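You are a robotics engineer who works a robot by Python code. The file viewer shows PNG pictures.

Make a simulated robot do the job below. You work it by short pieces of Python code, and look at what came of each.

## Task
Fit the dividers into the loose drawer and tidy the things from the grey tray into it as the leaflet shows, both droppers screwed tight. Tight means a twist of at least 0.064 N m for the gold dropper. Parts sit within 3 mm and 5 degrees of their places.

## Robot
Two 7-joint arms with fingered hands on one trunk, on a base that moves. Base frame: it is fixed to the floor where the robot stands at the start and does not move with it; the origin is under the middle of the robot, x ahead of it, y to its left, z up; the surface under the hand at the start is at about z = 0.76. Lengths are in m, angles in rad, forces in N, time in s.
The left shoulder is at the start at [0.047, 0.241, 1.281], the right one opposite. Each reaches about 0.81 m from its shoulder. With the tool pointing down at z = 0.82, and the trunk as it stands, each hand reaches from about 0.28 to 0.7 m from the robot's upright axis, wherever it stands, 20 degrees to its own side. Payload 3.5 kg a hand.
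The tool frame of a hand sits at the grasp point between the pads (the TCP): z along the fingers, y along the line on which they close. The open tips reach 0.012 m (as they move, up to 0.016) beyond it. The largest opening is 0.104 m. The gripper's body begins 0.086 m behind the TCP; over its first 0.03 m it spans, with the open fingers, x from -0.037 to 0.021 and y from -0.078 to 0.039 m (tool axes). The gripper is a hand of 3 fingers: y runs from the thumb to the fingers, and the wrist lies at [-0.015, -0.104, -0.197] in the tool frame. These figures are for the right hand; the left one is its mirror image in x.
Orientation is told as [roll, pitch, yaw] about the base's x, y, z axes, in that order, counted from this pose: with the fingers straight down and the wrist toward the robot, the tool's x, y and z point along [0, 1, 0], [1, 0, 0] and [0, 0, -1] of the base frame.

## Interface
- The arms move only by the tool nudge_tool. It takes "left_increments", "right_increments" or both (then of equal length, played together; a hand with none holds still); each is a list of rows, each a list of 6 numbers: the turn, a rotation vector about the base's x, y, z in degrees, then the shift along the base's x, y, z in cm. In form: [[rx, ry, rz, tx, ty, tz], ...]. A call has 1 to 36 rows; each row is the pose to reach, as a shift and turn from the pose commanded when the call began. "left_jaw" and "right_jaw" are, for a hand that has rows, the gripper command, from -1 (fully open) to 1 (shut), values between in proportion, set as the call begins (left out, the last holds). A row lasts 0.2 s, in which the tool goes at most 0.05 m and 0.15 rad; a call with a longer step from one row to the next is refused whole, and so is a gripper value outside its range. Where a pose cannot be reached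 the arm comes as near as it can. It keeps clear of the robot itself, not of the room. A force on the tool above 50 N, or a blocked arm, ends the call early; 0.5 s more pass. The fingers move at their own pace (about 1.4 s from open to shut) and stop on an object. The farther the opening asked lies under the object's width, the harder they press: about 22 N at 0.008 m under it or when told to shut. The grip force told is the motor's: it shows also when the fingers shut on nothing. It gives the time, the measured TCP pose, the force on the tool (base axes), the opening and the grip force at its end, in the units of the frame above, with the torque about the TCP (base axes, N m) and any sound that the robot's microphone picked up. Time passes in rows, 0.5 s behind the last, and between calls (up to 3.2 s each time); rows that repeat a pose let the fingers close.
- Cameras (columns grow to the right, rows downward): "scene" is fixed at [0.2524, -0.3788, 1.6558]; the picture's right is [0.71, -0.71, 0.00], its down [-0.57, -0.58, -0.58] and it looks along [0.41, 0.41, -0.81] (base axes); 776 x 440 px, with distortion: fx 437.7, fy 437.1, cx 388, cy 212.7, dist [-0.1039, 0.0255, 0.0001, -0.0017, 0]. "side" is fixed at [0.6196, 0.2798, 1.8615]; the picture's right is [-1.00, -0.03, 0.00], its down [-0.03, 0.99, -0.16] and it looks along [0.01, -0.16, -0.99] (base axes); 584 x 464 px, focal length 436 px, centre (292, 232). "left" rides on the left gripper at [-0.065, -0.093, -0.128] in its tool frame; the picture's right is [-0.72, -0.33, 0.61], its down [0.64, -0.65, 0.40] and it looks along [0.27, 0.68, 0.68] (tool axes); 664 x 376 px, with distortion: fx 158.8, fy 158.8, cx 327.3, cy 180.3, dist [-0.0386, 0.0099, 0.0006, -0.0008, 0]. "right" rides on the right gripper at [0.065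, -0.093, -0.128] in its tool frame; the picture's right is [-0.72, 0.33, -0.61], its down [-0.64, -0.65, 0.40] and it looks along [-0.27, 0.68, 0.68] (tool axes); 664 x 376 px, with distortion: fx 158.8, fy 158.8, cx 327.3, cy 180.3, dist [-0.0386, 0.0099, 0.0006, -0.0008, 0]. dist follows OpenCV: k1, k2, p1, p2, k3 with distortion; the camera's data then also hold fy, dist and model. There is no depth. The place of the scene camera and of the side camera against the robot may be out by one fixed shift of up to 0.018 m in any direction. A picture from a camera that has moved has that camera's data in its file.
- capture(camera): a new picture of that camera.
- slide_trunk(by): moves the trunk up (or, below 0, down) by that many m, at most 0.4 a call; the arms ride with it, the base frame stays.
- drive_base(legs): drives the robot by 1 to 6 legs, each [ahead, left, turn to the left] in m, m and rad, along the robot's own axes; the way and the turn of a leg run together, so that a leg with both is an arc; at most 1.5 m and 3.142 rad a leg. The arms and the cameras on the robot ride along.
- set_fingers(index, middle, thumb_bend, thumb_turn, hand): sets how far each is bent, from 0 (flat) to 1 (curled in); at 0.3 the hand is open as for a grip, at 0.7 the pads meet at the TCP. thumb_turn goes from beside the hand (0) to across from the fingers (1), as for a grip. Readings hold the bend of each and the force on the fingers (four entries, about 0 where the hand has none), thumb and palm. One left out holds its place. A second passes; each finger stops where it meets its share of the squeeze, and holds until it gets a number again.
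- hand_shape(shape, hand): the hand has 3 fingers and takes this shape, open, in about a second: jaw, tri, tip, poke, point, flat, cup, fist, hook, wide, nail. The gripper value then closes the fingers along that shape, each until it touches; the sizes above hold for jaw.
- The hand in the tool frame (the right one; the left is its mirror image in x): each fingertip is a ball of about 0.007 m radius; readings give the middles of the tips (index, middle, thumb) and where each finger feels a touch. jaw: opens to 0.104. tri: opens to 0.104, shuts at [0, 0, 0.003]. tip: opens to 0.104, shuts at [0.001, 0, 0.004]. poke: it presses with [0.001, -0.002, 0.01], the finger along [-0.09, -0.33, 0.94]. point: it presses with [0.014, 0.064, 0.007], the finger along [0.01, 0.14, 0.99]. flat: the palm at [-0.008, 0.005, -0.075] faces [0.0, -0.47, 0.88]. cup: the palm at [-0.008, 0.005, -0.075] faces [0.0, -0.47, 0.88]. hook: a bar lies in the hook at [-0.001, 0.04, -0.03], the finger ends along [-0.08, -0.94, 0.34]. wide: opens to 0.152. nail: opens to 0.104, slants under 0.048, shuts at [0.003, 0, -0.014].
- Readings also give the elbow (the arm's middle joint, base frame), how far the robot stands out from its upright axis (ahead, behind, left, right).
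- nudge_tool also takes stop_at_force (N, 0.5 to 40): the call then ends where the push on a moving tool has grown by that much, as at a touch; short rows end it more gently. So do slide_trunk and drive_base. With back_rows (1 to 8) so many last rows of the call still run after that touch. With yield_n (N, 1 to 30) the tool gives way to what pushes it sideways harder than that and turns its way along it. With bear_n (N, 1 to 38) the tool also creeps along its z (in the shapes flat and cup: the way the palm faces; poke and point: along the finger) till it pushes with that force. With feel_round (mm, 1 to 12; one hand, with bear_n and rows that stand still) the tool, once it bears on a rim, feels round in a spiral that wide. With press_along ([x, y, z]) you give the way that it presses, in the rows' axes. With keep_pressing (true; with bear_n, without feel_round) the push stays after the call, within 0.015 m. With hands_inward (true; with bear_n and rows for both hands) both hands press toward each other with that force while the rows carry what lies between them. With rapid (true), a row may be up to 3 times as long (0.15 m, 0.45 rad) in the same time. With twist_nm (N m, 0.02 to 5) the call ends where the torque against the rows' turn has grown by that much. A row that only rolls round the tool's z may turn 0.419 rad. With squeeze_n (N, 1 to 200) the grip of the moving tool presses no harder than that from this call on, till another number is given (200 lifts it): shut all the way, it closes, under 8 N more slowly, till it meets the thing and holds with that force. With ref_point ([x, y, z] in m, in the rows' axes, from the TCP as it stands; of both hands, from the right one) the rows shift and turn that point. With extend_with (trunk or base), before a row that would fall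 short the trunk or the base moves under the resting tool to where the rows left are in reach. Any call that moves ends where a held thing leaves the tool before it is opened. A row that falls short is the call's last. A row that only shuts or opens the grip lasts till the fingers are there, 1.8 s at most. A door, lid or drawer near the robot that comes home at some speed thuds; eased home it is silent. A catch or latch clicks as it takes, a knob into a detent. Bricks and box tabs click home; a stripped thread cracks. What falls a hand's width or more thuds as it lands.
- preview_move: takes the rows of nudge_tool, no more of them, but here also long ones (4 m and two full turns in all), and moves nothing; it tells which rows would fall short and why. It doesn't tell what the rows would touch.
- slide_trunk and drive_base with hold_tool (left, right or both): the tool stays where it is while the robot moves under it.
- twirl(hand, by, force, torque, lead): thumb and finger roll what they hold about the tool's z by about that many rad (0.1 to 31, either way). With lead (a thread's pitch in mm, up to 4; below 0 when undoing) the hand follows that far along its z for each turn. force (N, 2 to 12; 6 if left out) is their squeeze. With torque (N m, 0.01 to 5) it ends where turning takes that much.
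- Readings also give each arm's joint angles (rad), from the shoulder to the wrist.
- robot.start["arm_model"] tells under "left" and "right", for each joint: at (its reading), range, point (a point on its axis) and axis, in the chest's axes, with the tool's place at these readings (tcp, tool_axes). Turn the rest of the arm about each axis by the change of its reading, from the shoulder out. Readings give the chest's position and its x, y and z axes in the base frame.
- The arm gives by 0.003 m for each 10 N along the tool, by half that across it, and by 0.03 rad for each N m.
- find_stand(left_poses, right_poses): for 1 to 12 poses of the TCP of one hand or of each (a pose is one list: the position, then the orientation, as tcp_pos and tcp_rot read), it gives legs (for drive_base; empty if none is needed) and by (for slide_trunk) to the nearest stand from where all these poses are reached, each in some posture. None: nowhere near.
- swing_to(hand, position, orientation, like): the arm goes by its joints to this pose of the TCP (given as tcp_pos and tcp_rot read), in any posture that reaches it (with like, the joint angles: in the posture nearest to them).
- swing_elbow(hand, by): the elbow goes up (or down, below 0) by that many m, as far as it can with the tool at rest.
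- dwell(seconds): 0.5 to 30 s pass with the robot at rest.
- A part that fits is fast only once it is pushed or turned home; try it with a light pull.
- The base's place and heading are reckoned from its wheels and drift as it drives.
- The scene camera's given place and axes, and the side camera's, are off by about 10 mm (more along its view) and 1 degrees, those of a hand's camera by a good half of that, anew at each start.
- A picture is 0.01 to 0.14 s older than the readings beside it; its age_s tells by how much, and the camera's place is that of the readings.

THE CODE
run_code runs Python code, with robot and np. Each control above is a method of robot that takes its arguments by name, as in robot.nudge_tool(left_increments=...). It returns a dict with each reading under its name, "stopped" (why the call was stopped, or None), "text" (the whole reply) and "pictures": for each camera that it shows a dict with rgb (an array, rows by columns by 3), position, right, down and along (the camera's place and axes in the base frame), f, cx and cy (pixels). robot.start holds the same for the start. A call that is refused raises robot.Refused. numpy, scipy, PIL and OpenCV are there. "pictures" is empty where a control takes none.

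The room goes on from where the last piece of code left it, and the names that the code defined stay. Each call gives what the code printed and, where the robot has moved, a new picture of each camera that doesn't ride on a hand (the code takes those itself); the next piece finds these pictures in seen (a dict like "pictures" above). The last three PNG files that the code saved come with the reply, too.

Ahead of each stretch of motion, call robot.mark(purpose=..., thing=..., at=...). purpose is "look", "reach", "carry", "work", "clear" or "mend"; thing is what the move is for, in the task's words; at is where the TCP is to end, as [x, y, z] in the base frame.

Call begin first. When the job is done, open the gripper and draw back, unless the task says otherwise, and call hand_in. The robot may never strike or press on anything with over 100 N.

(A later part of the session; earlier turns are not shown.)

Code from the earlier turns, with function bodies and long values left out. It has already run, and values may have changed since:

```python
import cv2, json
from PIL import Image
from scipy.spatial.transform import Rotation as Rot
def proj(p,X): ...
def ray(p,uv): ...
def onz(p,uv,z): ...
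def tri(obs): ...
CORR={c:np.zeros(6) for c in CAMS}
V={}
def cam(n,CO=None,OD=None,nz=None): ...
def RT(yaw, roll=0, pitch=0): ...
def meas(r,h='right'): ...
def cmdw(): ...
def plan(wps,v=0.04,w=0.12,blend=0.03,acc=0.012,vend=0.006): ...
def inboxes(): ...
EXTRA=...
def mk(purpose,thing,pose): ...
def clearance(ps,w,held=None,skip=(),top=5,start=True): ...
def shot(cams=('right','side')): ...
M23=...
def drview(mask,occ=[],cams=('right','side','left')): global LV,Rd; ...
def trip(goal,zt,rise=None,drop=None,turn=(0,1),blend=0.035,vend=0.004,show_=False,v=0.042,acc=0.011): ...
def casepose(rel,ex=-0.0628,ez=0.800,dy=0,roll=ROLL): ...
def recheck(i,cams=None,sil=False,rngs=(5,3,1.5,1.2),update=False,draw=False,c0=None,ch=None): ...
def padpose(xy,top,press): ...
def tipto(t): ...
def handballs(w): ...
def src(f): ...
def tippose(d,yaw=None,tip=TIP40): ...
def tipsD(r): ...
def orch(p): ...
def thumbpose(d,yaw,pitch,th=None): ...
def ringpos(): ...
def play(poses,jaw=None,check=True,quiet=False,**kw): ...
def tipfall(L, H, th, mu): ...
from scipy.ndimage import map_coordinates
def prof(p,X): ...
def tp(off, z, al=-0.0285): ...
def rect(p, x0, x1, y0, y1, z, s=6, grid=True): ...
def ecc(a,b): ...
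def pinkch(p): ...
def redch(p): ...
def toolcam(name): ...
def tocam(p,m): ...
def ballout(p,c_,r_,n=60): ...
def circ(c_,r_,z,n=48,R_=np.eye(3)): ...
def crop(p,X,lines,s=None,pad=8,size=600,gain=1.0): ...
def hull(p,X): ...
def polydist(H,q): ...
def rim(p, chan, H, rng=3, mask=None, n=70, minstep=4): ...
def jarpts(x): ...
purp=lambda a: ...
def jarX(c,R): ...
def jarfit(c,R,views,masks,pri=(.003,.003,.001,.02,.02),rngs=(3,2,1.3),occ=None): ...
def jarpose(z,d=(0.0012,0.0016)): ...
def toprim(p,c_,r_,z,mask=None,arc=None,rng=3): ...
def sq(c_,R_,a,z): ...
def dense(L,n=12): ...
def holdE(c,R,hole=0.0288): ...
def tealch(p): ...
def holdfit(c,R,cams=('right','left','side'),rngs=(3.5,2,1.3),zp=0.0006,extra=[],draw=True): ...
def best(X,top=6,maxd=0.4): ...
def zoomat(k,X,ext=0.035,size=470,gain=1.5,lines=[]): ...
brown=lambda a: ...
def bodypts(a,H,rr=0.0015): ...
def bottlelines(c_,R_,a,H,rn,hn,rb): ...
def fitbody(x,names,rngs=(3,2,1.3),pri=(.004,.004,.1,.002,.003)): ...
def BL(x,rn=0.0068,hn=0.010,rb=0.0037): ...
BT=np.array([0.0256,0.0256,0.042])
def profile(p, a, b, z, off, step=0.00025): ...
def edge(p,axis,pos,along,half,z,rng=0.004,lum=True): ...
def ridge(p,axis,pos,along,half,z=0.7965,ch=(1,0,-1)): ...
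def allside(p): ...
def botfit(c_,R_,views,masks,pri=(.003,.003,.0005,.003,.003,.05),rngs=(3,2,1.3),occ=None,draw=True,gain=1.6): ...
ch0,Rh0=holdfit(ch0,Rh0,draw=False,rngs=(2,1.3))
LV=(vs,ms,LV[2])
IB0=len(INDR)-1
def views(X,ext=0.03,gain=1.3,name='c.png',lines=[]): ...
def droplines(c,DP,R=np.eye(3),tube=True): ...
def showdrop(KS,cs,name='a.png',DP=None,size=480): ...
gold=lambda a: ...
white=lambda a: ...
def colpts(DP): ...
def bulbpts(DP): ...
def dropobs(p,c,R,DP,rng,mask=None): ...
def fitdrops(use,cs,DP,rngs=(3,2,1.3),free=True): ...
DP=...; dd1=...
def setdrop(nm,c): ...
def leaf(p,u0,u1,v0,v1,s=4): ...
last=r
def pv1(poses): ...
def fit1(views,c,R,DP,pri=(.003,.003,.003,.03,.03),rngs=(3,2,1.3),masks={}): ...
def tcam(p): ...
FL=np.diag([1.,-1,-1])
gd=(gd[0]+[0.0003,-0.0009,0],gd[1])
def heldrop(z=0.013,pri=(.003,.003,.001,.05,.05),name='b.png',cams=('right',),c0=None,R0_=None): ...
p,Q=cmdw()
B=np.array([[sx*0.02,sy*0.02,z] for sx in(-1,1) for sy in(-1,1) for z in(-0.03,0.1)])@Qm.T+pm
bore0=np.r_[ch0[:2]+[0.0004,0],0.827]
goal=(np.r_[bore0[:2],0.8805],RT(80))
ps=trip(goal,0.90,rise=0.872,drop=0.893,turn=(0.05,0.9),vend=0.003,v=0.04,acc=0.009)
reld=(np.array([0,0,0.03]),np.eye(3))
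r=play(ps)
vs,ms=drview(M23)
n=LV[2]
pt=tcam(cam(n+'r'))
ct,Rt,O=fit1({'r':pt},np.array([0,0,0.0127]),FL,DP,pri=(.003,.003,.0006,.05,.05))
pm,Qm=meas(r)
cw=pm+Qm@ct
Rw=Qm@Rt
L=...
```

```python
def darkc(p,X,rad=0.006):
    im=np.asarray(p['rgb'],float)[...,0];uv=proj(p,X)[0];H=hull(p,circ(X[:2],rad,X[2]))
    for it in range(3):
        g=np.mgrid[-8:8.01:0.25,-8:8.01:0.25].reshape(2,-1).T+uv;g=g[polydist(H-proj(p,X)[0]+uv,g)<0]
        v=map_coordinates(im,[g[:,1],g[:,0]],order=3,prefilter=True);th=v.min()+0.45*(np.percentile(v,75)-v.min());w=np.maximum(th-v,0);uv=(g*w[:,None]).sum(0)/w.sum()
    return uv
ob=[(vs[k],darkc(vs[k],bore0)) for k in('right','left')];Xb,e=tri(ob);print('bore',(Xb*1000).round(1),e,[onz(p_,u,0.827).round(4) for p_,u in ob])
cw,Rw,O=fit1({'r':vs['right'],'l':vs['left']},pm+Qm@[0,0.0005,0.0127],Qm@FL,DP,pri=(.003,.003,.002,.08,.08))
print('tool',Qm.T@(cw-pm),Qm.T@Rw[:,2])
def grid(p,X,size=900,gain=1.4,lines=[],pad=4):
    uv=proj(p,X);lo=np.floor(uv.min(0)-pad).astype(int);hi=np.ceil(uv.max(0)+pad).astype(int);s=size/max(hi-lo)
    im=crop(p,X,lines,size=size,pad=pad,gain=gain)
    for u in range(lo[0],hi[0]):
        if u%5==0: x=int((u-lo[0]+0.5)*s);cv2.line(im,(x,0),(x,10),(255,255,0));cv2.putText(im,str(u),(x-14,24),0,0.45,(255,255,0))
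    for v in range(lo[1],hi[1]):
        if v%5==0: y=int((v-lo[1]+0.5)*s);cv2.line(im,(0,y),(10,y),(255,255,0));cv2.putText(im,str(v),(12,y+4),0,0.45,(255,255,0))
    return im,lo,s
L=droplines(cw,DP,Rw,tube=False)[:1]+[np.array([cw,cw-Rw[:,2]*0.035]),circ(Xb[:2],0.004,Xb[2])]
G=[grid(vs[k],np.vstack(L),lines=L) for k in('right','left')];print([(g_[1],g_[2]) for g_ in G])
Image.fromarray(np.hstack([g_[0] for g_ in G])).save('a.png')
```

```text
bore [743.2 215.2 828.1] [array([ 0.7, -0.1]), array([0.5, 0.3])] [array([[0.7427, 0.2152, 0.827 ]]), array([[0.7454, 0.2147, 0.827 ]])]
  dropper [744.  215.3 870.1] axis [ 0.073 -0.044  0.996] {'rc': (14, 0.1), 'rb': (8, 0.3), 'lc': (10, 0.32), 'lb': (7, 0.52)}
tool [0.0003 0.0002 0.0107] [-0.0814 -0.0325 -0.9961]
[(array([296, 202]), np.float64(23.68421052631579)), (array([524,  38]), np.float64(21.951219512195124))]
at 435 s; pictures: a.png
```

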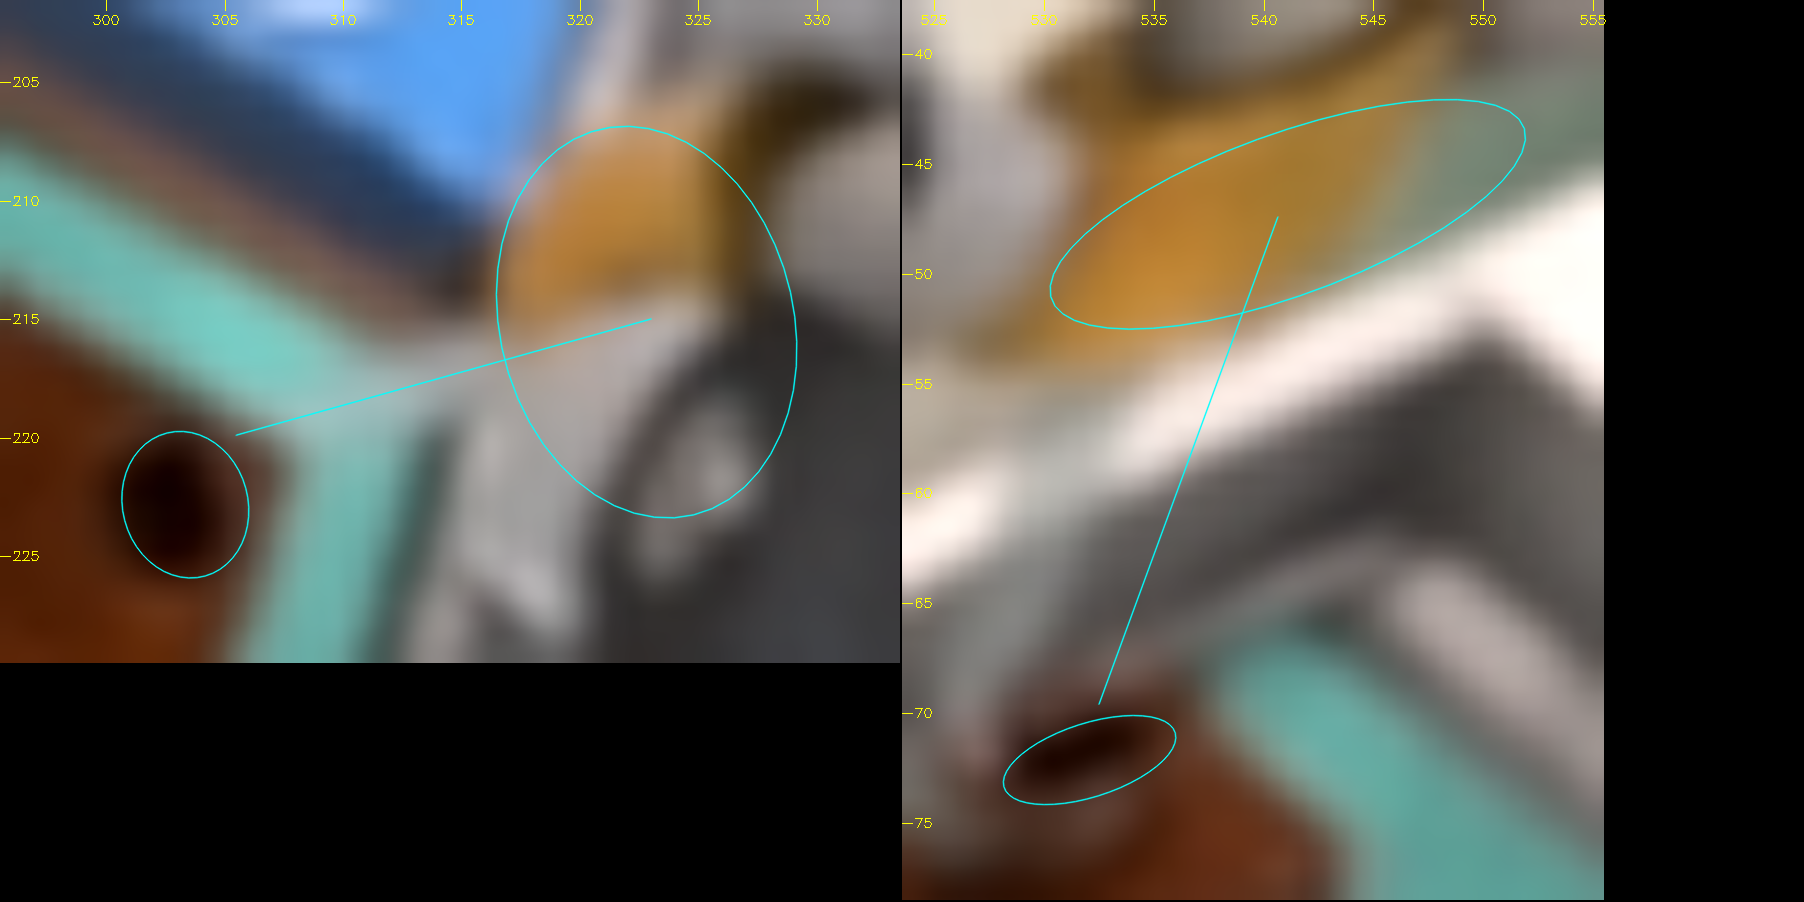

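```python
def axis2(lines,shifts):
    N=[];b=[]
    for (p_,uv),s in zip(lines,shifts):
        d=ray(p_,np.array(uv,float)+s);nn=np.linalg.svd(d)[2][-1];N.append(nn);b.append(nn@p_['position'])
    N=np.array(N);b=np.array(b)
    return lambda z:np.r_[np.linalg.solve(N[:,:2],b-N[:,2]*z),z]
L=[]
G=[grid(vs[k],np.vstack([circ(Xb[:2],0.012,0.827),circ(Xb[:2],0.012,0.90)]),lines=[],size=950) for k in('right','left')];print([(g_[1],g_[2]) for g_ in G])
Image.fromarray(np.hstack([g_[0] for g_ in G])).save('a.png')
f=axis2([(vs['right'],[(315,217),(311,218.4),(307,219.6),(338,210.3)]),(vs['left'],[(531,58.5),(529.3,63.5),(527.7,68),(544,31)])],e)
for z in(0.828,0.835,0.868,0.877,0.90): print(z,((f(z)-Xb)*1000).round(1),(Qm.T@(f(z)-pm)*1000).round(1))
```

```text
[(array([290, 191]), np.float64(15.079365079365079)), (array([516,  11]), np.float64(13.194444444444445))]
0.828 [ 3.1  5.8 -0.1] [-0.9  6.4 52.8]
0.835 [3.2 5.2 6.9] [-1.1  5.8 45.8]
0.868 [ 3.7  2.6 39.9] [-2.   3.3 12.8]
0.877 [ 3.8  1.9 48.9] [-2.3  2.6  3.8]
0.9 [ 4.1  0.1 71.9] [ -3.    0.8 -19.2]
at 435 s; pictures: a.png
```

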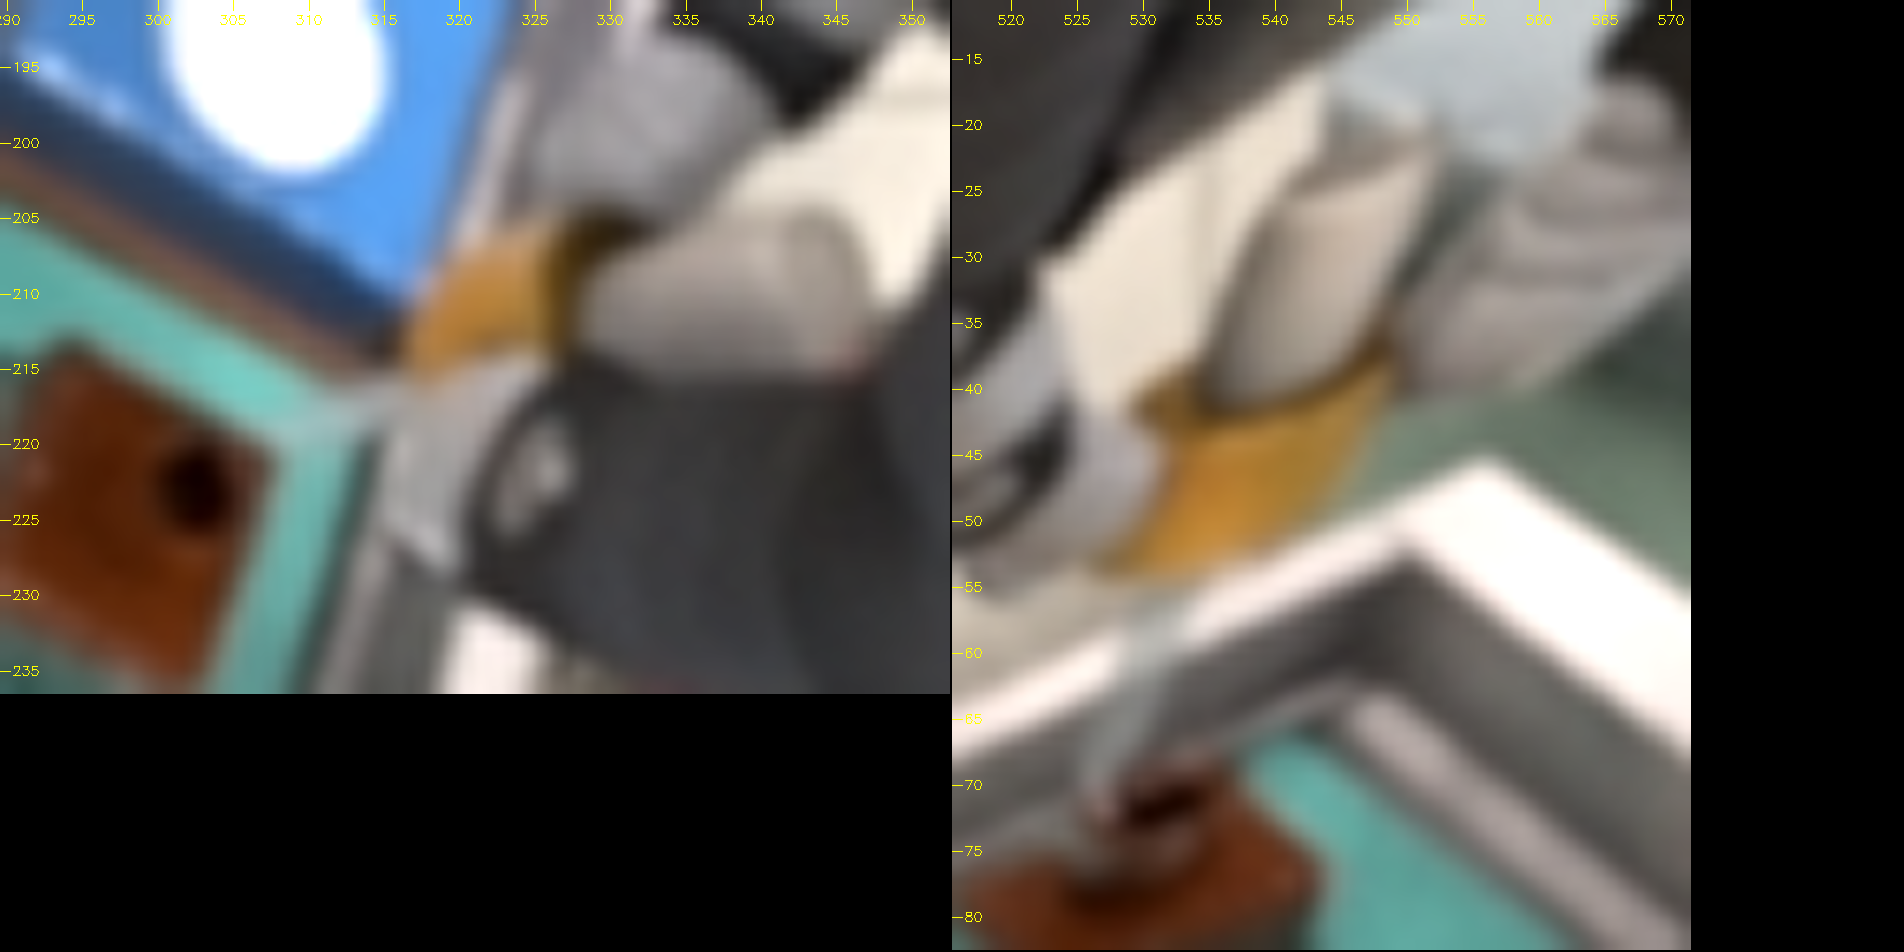

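```python
def sph(p,c,r_=0.007):
    d=c-p['position'];d/=np.linalg.norm(d);a=np.cross(d,[0,0,1.]);a/=np.linalg.norm(a);b=np.cross(d,a);t=np.linspace(0,2*np.pi,40)
    return c+r_*(np.cos(t)[:,None]*a+np.sin(t)[:,None]*b)
ims=[]
cw=pm+Qm@[0,0.0005,0.0127]
for k in('right','left'):
    L=[sph(vs[k],pm+Qm@np.array(t)) for t in([0.001,0.0148,0.0036],[0.0003,-0.0139,0.003])]+droplines(cw,DP,np.eye(3),tube=False)[:2]+[np.array([cw+[0,0,0.034],cw-[0,0,0.04]]),np.array([Xb,Xb+[0,0,0.005]])]
    c_,R_,_=inboxes()[IB0];L+=[dense(sq(c_,R_,BT[0],BT[2]/2))]
    ims.append(crop(vs[k],np.vstack(L),L,size=950,pad=8,gain=1.4))
Image.fromarray(np.hstack(ims)).save('a.png')
print(vs['left']['position'],V[LV[2]+'l']['nz'],CORR['left'],CORR['right'])
```

```text
[0.4434 0.3979 1.1519] [ 0.0002  0.0008 -0.0004 -0.0003  0.0002 -0.0006] [ 0.01    0.0033 -0.006  -0.0092 -0.0041  0.0027] [-0.0035  0.0046  0.0051 -0.0029 -0.001  -0.0045]
at 435 s; pictures: a.png
```

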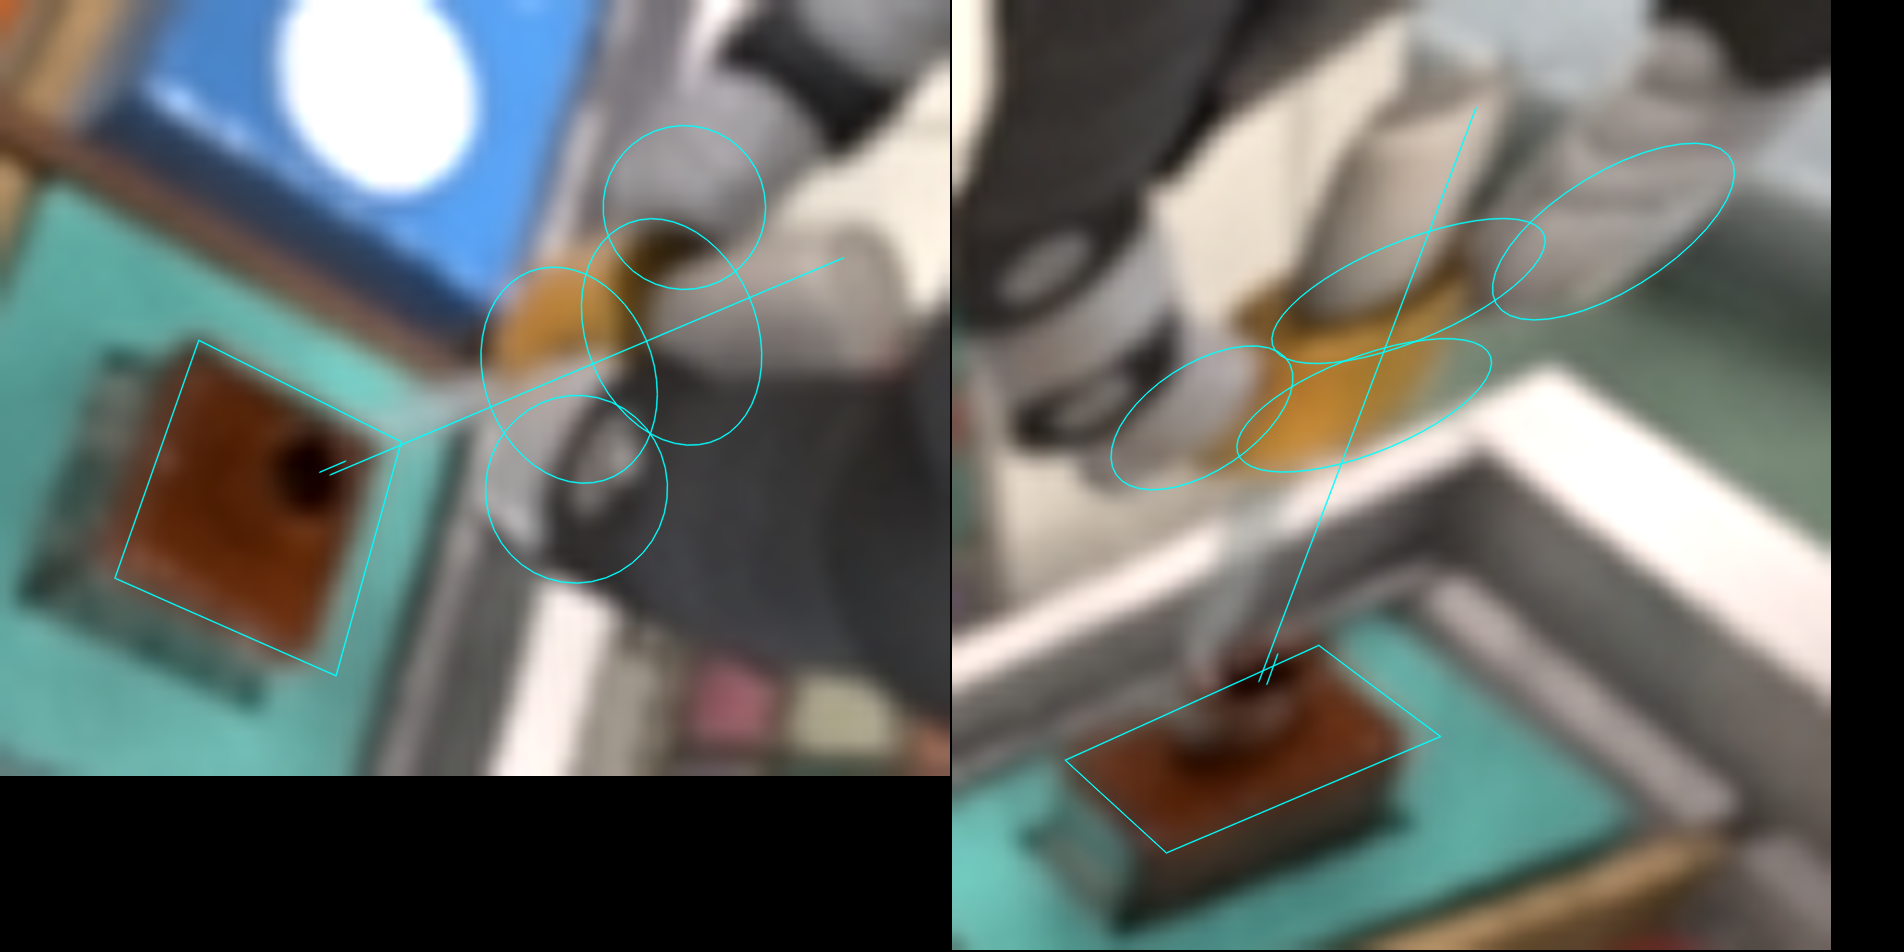

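```python
for z in(0.83,0.833,0.836): print(z,[(proj(vs[k],f(z))[0]-s).round(1) for k,s in zip(('right','left'),e)])
p,Q=cmdw();Qv=Q.copy()
Q1=Rot.from_rotvec([-0.07,-0.012,0]).as_matrix()@Q
goal=(p+[-0.0034,-0.0021,-0.0015],Q1)
r=play(plan([goal],v=0.012,acc=0.009,vend=0.006))
vs,ms=drview(M23);pm,Qm=meas(r)
G=[grid(vs[k],np.vstack([circ(Xb[:2],0.012,0.825),circ(Xb[:2],0.012,0.90)]),lines=[],size=950) for k in('right','left')];print([(g_[1],g_[2]) for g_ in G])
Image.fromarray(np.hstack([g_[0] for g_ in G])).save('a.png')
ob=[(vs[k],darkc(vs[k],Xb)) for k in('right','left')];print(ob[0][1],ob[1][1],tri(ob))
```

```text
0.83 [array([306.6, 219.7]), array([525.6,  72.1])]
0.833 [array([307.7, 219.3]), array([526.3,  70.5])]
0.836 [array([308.9, 219. ]), array([527. ,  68.8])]
t 435.5 stop None | W [0.7411 0.2141 0.8797] rot [-1.38  3.61 79.98] F [0.0, -0.1, 0.4]  M [0.02, 0.0, 0.01] w 0.0175 g 6.3
   tips [[0.0019, 0.0146, 0.0032], [-0.0095, -0.0029, -0.0581], [0.0006, -0.0137, 0.0021]] ff [4.7, 0.1, 0.1, 0.1, 4.3, 0.1] touch [[0.0007, 0.0104, 0.004], None, [-0.0008, -0.0097, 0.0023]]
   elbow [0.6487, -0.1403, 1.1279] q [1.288, 0.548, -1.457, 1.431, 1.258, -0.853, -0.051]
   rows 2 err mm [-0.   1.4  0.7] deg [ 0.22 -0.04  0.02]
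  drawer moved mm [-0.04 -0.01] deg -0.03 cam noise [-0.8 -0.6  0.2  0.5 -0.2 -0.9  0.2  0.9 -0.6 -0.3  0.1 -0.5]
[(array([292, 192]), np.float64(14.84375)), (array([516,  11]), np.float64(13.013698630136986))]
[305.0807 219.9828] [531.8069  71.7775] (array([0.743 , 0.2149, 0.8279]), [array([ 0.8, -0.1]), array([0.5, 0.4])])
at 435 s; pictures: scene, side, a.png
```

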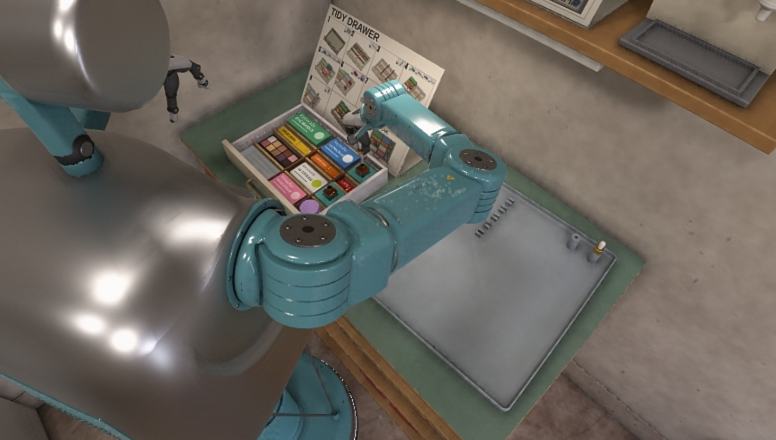

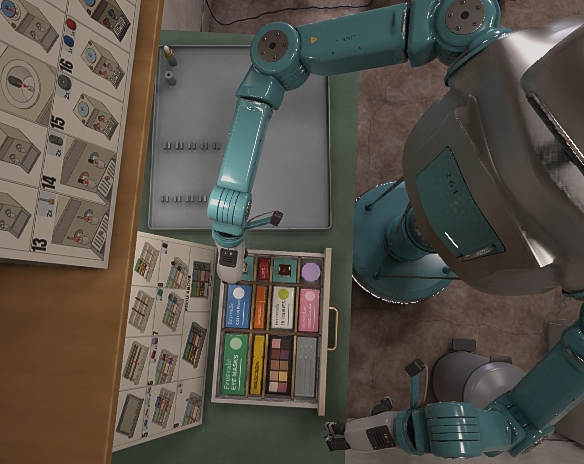

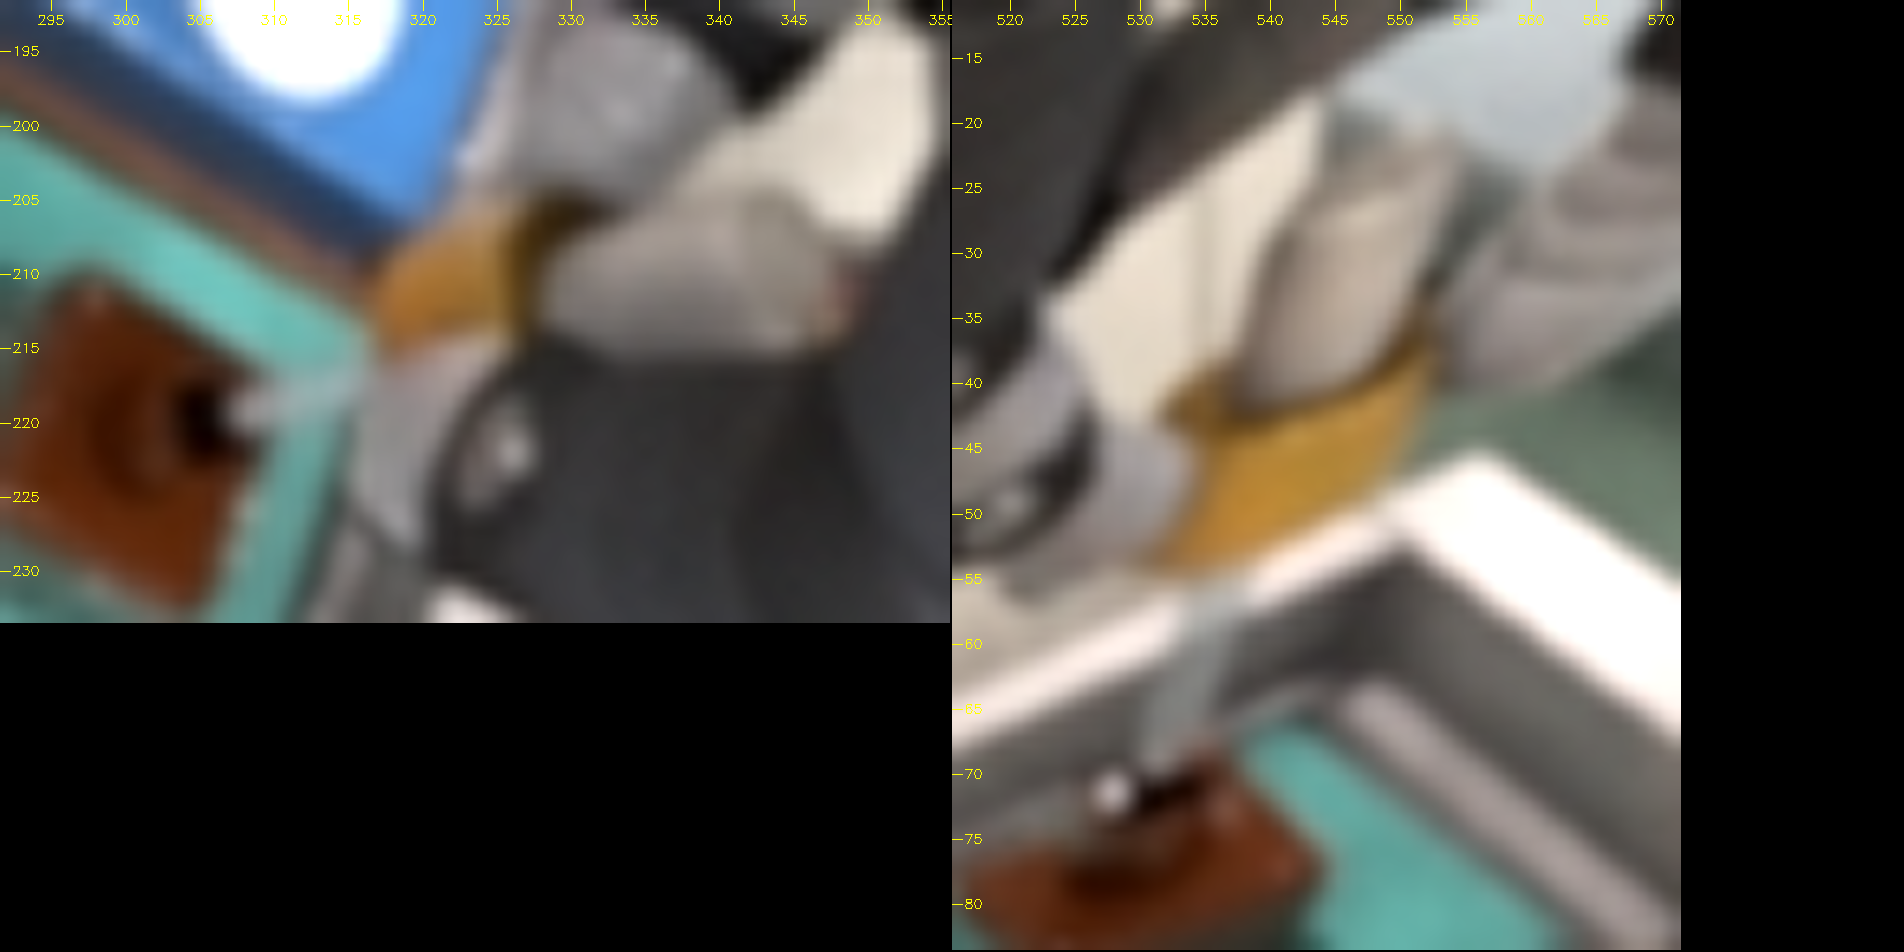

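```python
uvb=[np.array([305.4,219.9]),np.array([531.6,71.8])];Xb2,e=tri([(vs['right'],uvb[0]),(vs['left'],uvb[1])])
f=axis2([(vs['right'],[(315,217.3),(311,218.4),(307.5,219.3),(338,210.3)]),(vs['left'],[(535.3,58.5),(533.2,64),(531.5,69),(545.6,31)])],e)
for z in(0.828,0.835,0.868,0.877,0.90): print(z,((f(z)-Xb2)*1000).round(1),(Qm.T@(f(z)-pm)*1000).round(1),[(proj(vs[k],f(z))[0]-s).round(1) for k,s in zip(('right','left'),e)])
```

```text
0.828 [1.1 0.7 0.1] [-1.6  5.5 51.5] [array([306.2, 219.8]), array([530.5,  71.7])]
0.835 [1.2 0.7 7.1] [-1.8  5.  44.5] [array([309., 219.]), array([531.8,  68. ])]
0.868 [ 1.6  0.5 40.1] [-3.1  2.8 11.6] [array([324.4, 214.4]), array([539. ,  48.3])]
0.877 [ 1.7  0.4 49.1] [-3.4  2.2  2.6] [array([329.3, 212.9]), array([541.3,  42.2])]
0.9 [ 2.   0.3 72.1] [ -4.2   0.7 -20.3] [array([343.7, 208.6]), array([548.2,  24.6])]
at 435 s; pictures: none, as the robot has not moved
```

```python
p,Q=cmdw();p1=p+[-0.0012,-0.0006,0]
ps=[(p+[-0.001,-0.0005,-0.001],Q)]+[(p1+[0,0,-d],Q) for d in(0.003,0.006,0.010,0.015,0.020,0.025,0.030)]
r=play(ps,stop_at_force=3)
vs,ms=drview(M23);pm,Qm=meas(r)
G=[grid(vs[k],np.vstack([circ(Xb[:2],0.014,0.812),circ(Xb[:2],0.014,0.875)]),lines=[circ(Xb[:2],0.0067,0.8279)],size=950) for k in('right','left')];print([(g_[1],g_[2]) for g_ in G])
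Image.fromarray(np.hstack([g_[0] for g_ in G])).save('a.png')
```

```text
t 437.4 stop None | W [0.7392 0.2132 0.8496] rot [-1.32  3.72 80.09] F [0.5, 0.6, 0.7]  M [0.0, -0.01, 0.02] w 0.0175 g 6.5
   tips [[0.0019, 0.0146, 0.0032], [-0.0095, -0.0029, -0.0581], [0.0002, -0.0137, 0.0028]] ff [4.8, 0.0, 0.1, 0.0, 4.6, 0.0] touch [[-0.0005, 0.0094, 0.003], None, [-0.001, -0.0096, 0.003]]
   elbow [0.646, -0.1384, 1.1144] q [1.236, 0.525, -1.466, 1.377, 1.237, -0.801, -0.08]
   rows 8 err mm [-0.7  1.1  0.6] deg [0.11 0.04 0.13]
  drawer moved mm [ 0.1  -0.01] deg 0.03 cam noise [ 0.3  1.1  0.8 -1.2  0.  -0.2  0.1  0.8 -0.3 -0.3  0.1 -0.5]
[(array([298, 189]), np.float64(14.84375)), (array([512,  31]), np.float64(15.833333333333334))]
at 437 s; pictures: scene, side, a.png
```

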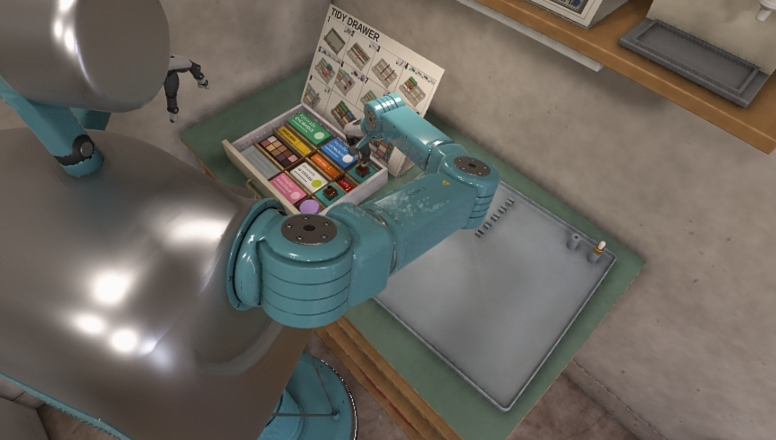

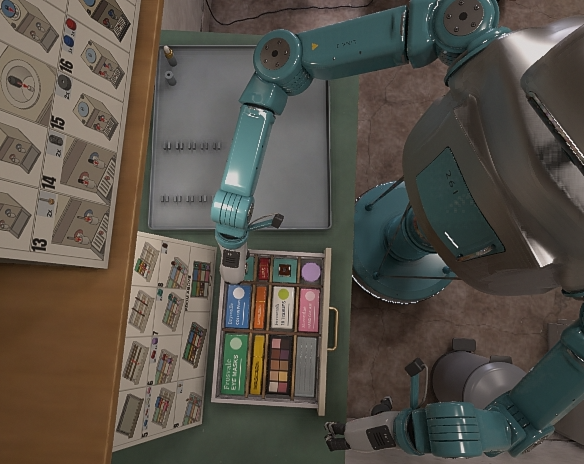

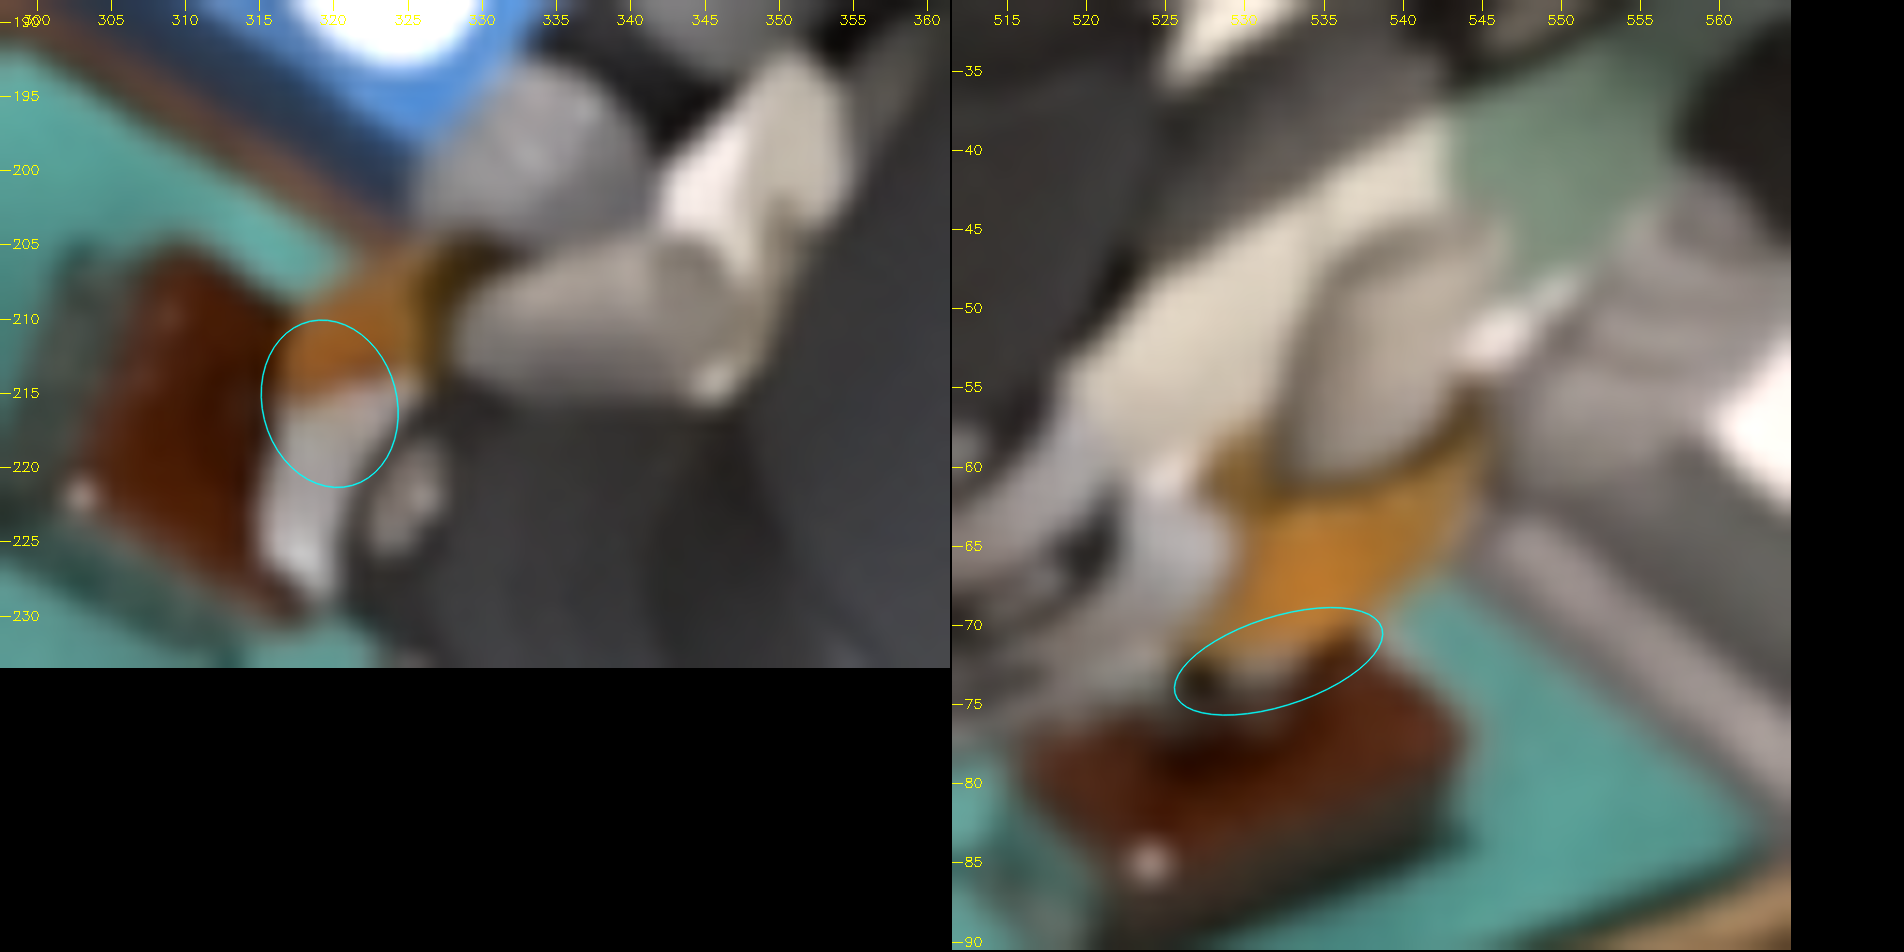

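```python
p,Q=cmdw()
ps=[(p+[0,0,-d],Q) for d in(0.003,0.006,0.008,0.010,0.012,0.014,0.016,0.018,0.020)]
r=play(ps,stop_at_force=2.5)
vs,ms=drview(M23);pm,Qm=meas(r)
def neckview(X,z0=0.812,z1=0.868,name='a.png',lines=None):
    vs=LV[0];G=[grid(vs[k],np.vstack([circ(X[:2],0.018,z0),circ(X[:2],0.018,z1)]),lines=lines if lines is not None else [],size=950) for k in('right','left')]
    Image.fromarray(np.hstack([g_[0] for g_ in G])).save(name)
neckview(Xb,lines=[circ(Xb[:2],0.0092,z) for z in(0.828,0.817)])
```

```text
t 439.6 stop stopped in row 9 (right hand): the force on the tool changed by as much as was asked; the commanded pose now lies on the row's line, as far along as the tool got | W [0.7396 0.2142 0.8356] rot [-1.32  3.61 79.98] F [0.1, -0.3, 1.8]  M [0.03, -0.02, 0.02] w 0.0174 g 6.9
   tips [[0.0013, 0.0136, 0.0034], [-0.0095, -0.0029, -0.0581], [0.0, -0.0139, 0.0039]] ff [5.4, 0.0, 0.0, 0.1, 5.2, 0.0] touch [[0.0001, 0.0096, 0.0035], None, [-0.0018, -0.0081, 0.0029]]
   elbow [0.6444, -0.1314, 1.1073] q [1.21, 0.51, -1.466, 1.342, 1.23, -0.777, -0.099]
   >> stopped in row 9 (right hand): the force on the tool changed by as much as was asked; the commanded pose now lies on the row's line, as far along as the tool got
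   rows 9 err mm [-0.3  2.1  6.6] deg [0.23 0.02 0.02]
  drawer moved mm [-0.04  0.01] deg -0.01 cam noise [ 1.5 -0.   0.6 -0.1 -0.5  0.5  0.2  0.7 -0.5 -0.3  0.2 -0.7]
at 440 s; pictures: scene, side, a.png
```

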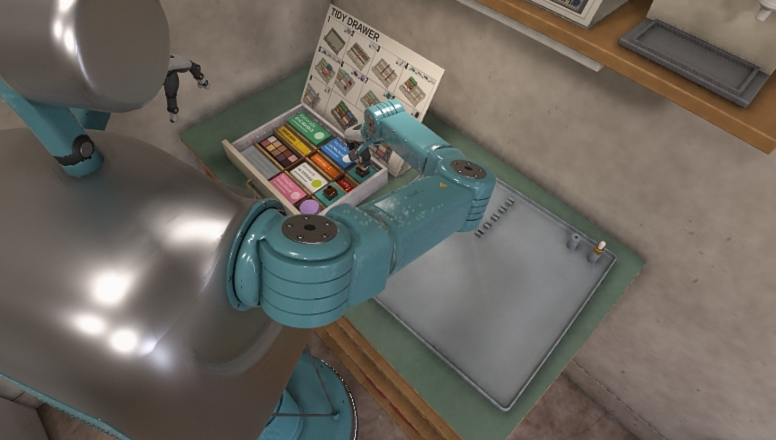

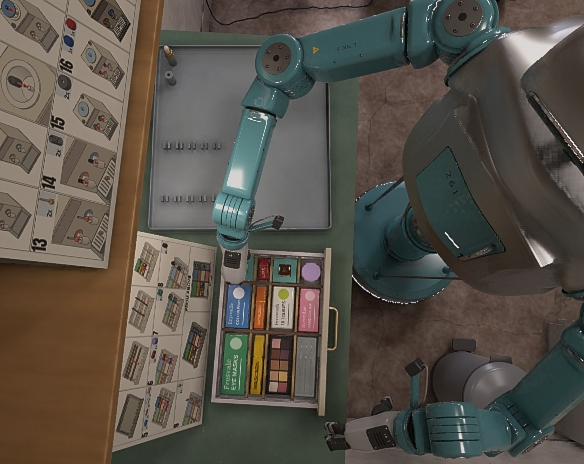

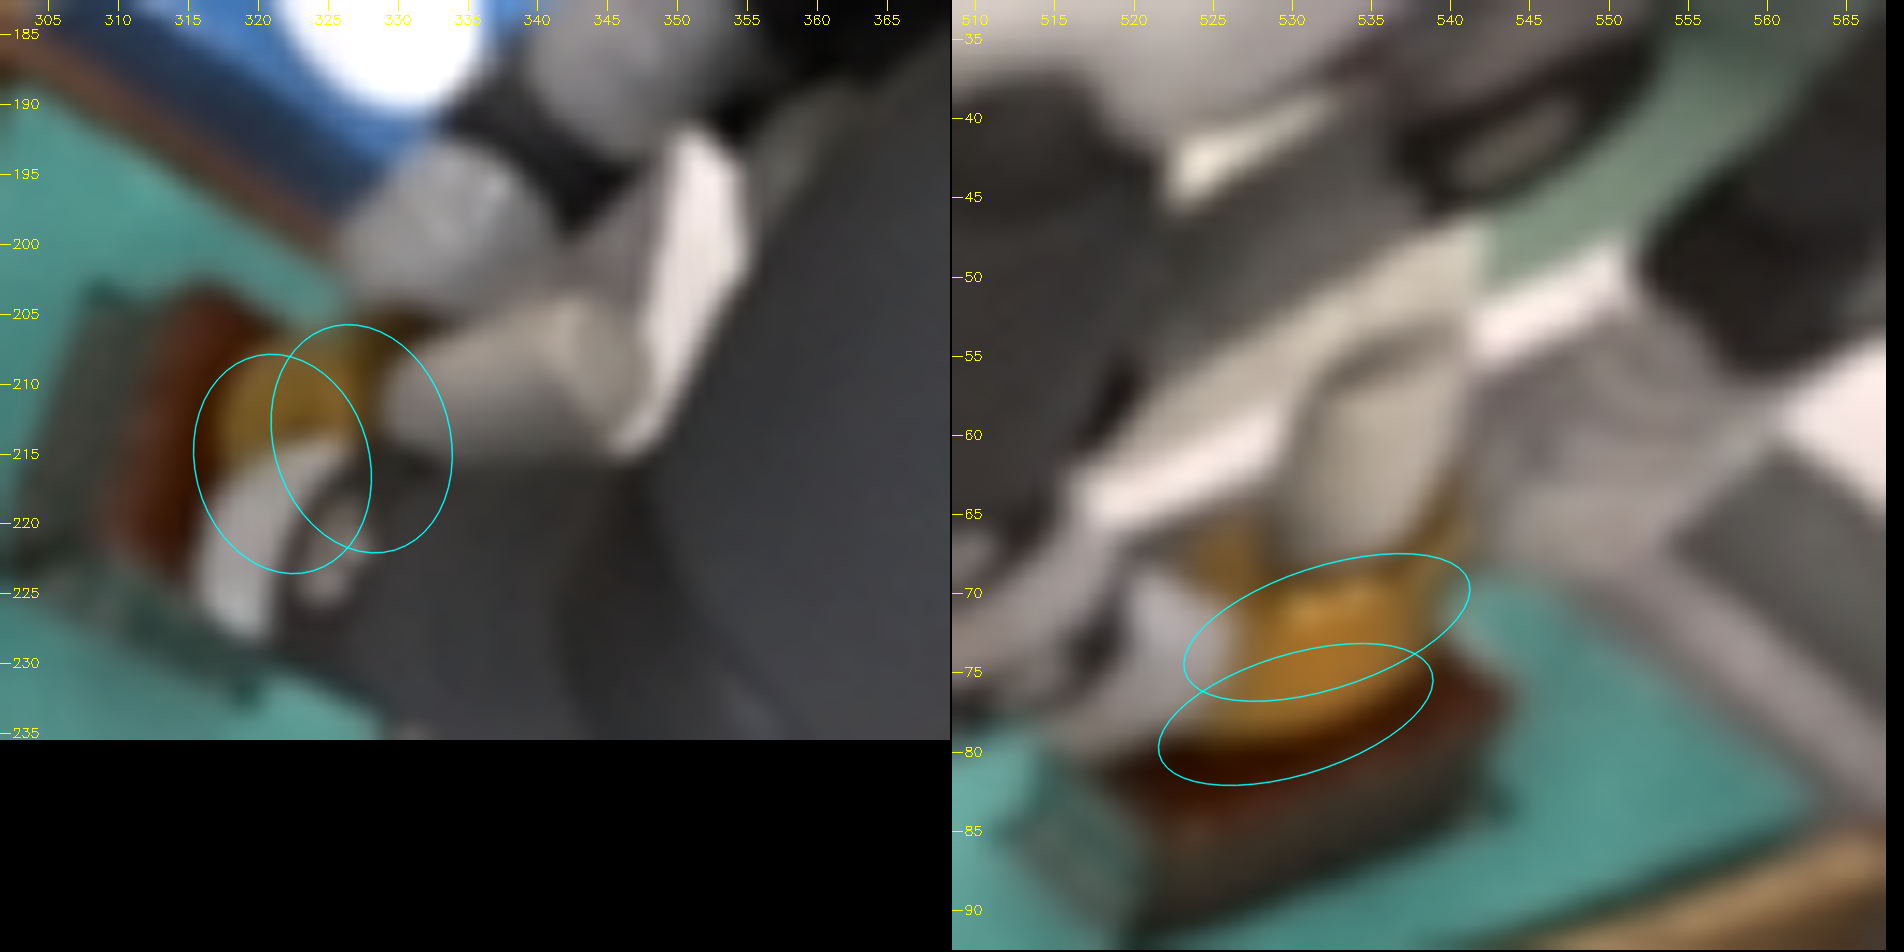

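```python
p,Q=cmdw();print(p)
goal=(p+[0.0002,0.0002,-0.0012],RT(80));mk('work','gold dropper',(goal[0]-[0,0,0.005],goal[1]))
r=play([(p,Q),(p+(goal[0]-p)*0.5,Rot.from_matrix([Q,goal[1]]).mean().as_matrix()),goal],jaw=0.024)
vs,ms=drview(M23);n=LV[2]
pt=tcam(cam(n+'r'));ct,Rt,O=fit1({'r':pt},np.array([0,0,0.0115]),FL,DP,pri=(.003,.003,.0008,.004,.004))
L=droplines(ct,DP,Rt,tube=False)+[sph(pt,np.array(t)) for t in last['right_fingertips'][::2]]
Image.fromarray(np.hstack([crop(pt,np.vstack(L),LL,size=800,pad=8,gain=1.3) for LL in(L,[])])).save('b.png')
neckview(Xb,lines=[circ(Xb[:2],0.0092,z) for z in(0.823,0.837)])
```

```text
[0.74   0.2121 0.8356]
t 441.3 stop None | W [0.7412 0.2141 0.8341] rot [-0.4  -0.17 80.03] F [0.2, 0.0, 0.0]  M [0.02, 0.0, -0.04] w 0.026 g 0.0
   tips [[0.0016, 0.0191, 0.0035], [-0.0088, -0.0042, -0.0479], [0.0002, -0.0203, 0.003]] ff [0.0, 0.0, 0.0, 0.0, 0.0, 0.0] touch [None, None, None]
   elbow [0.6415, -0.1471, 1.1031] q [1.175, 0.545, -1.442, 1.361, 1.258, -0.705, -0.141]
   rows 3 err mm [ 1.1  1.8 -0.3] deg [ 0.1  -0.43  0.03]
  drawer moved mm [-0.04 -0.02] deg -0.01 cam noise [-0.5 -0.2  0.6 -0.5 -0.  -0.3  0.3  0.7 -0.6 -0.3  0.2 -0.7]
  dropper [-2.2  1.3 11.6] axis [-0.001 -0.001 -1.   ] {'rc': (18, 0.26), 'rb': (6, 0.68)}
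at 441 s; pictures: scene, side, b.png, a.png
```

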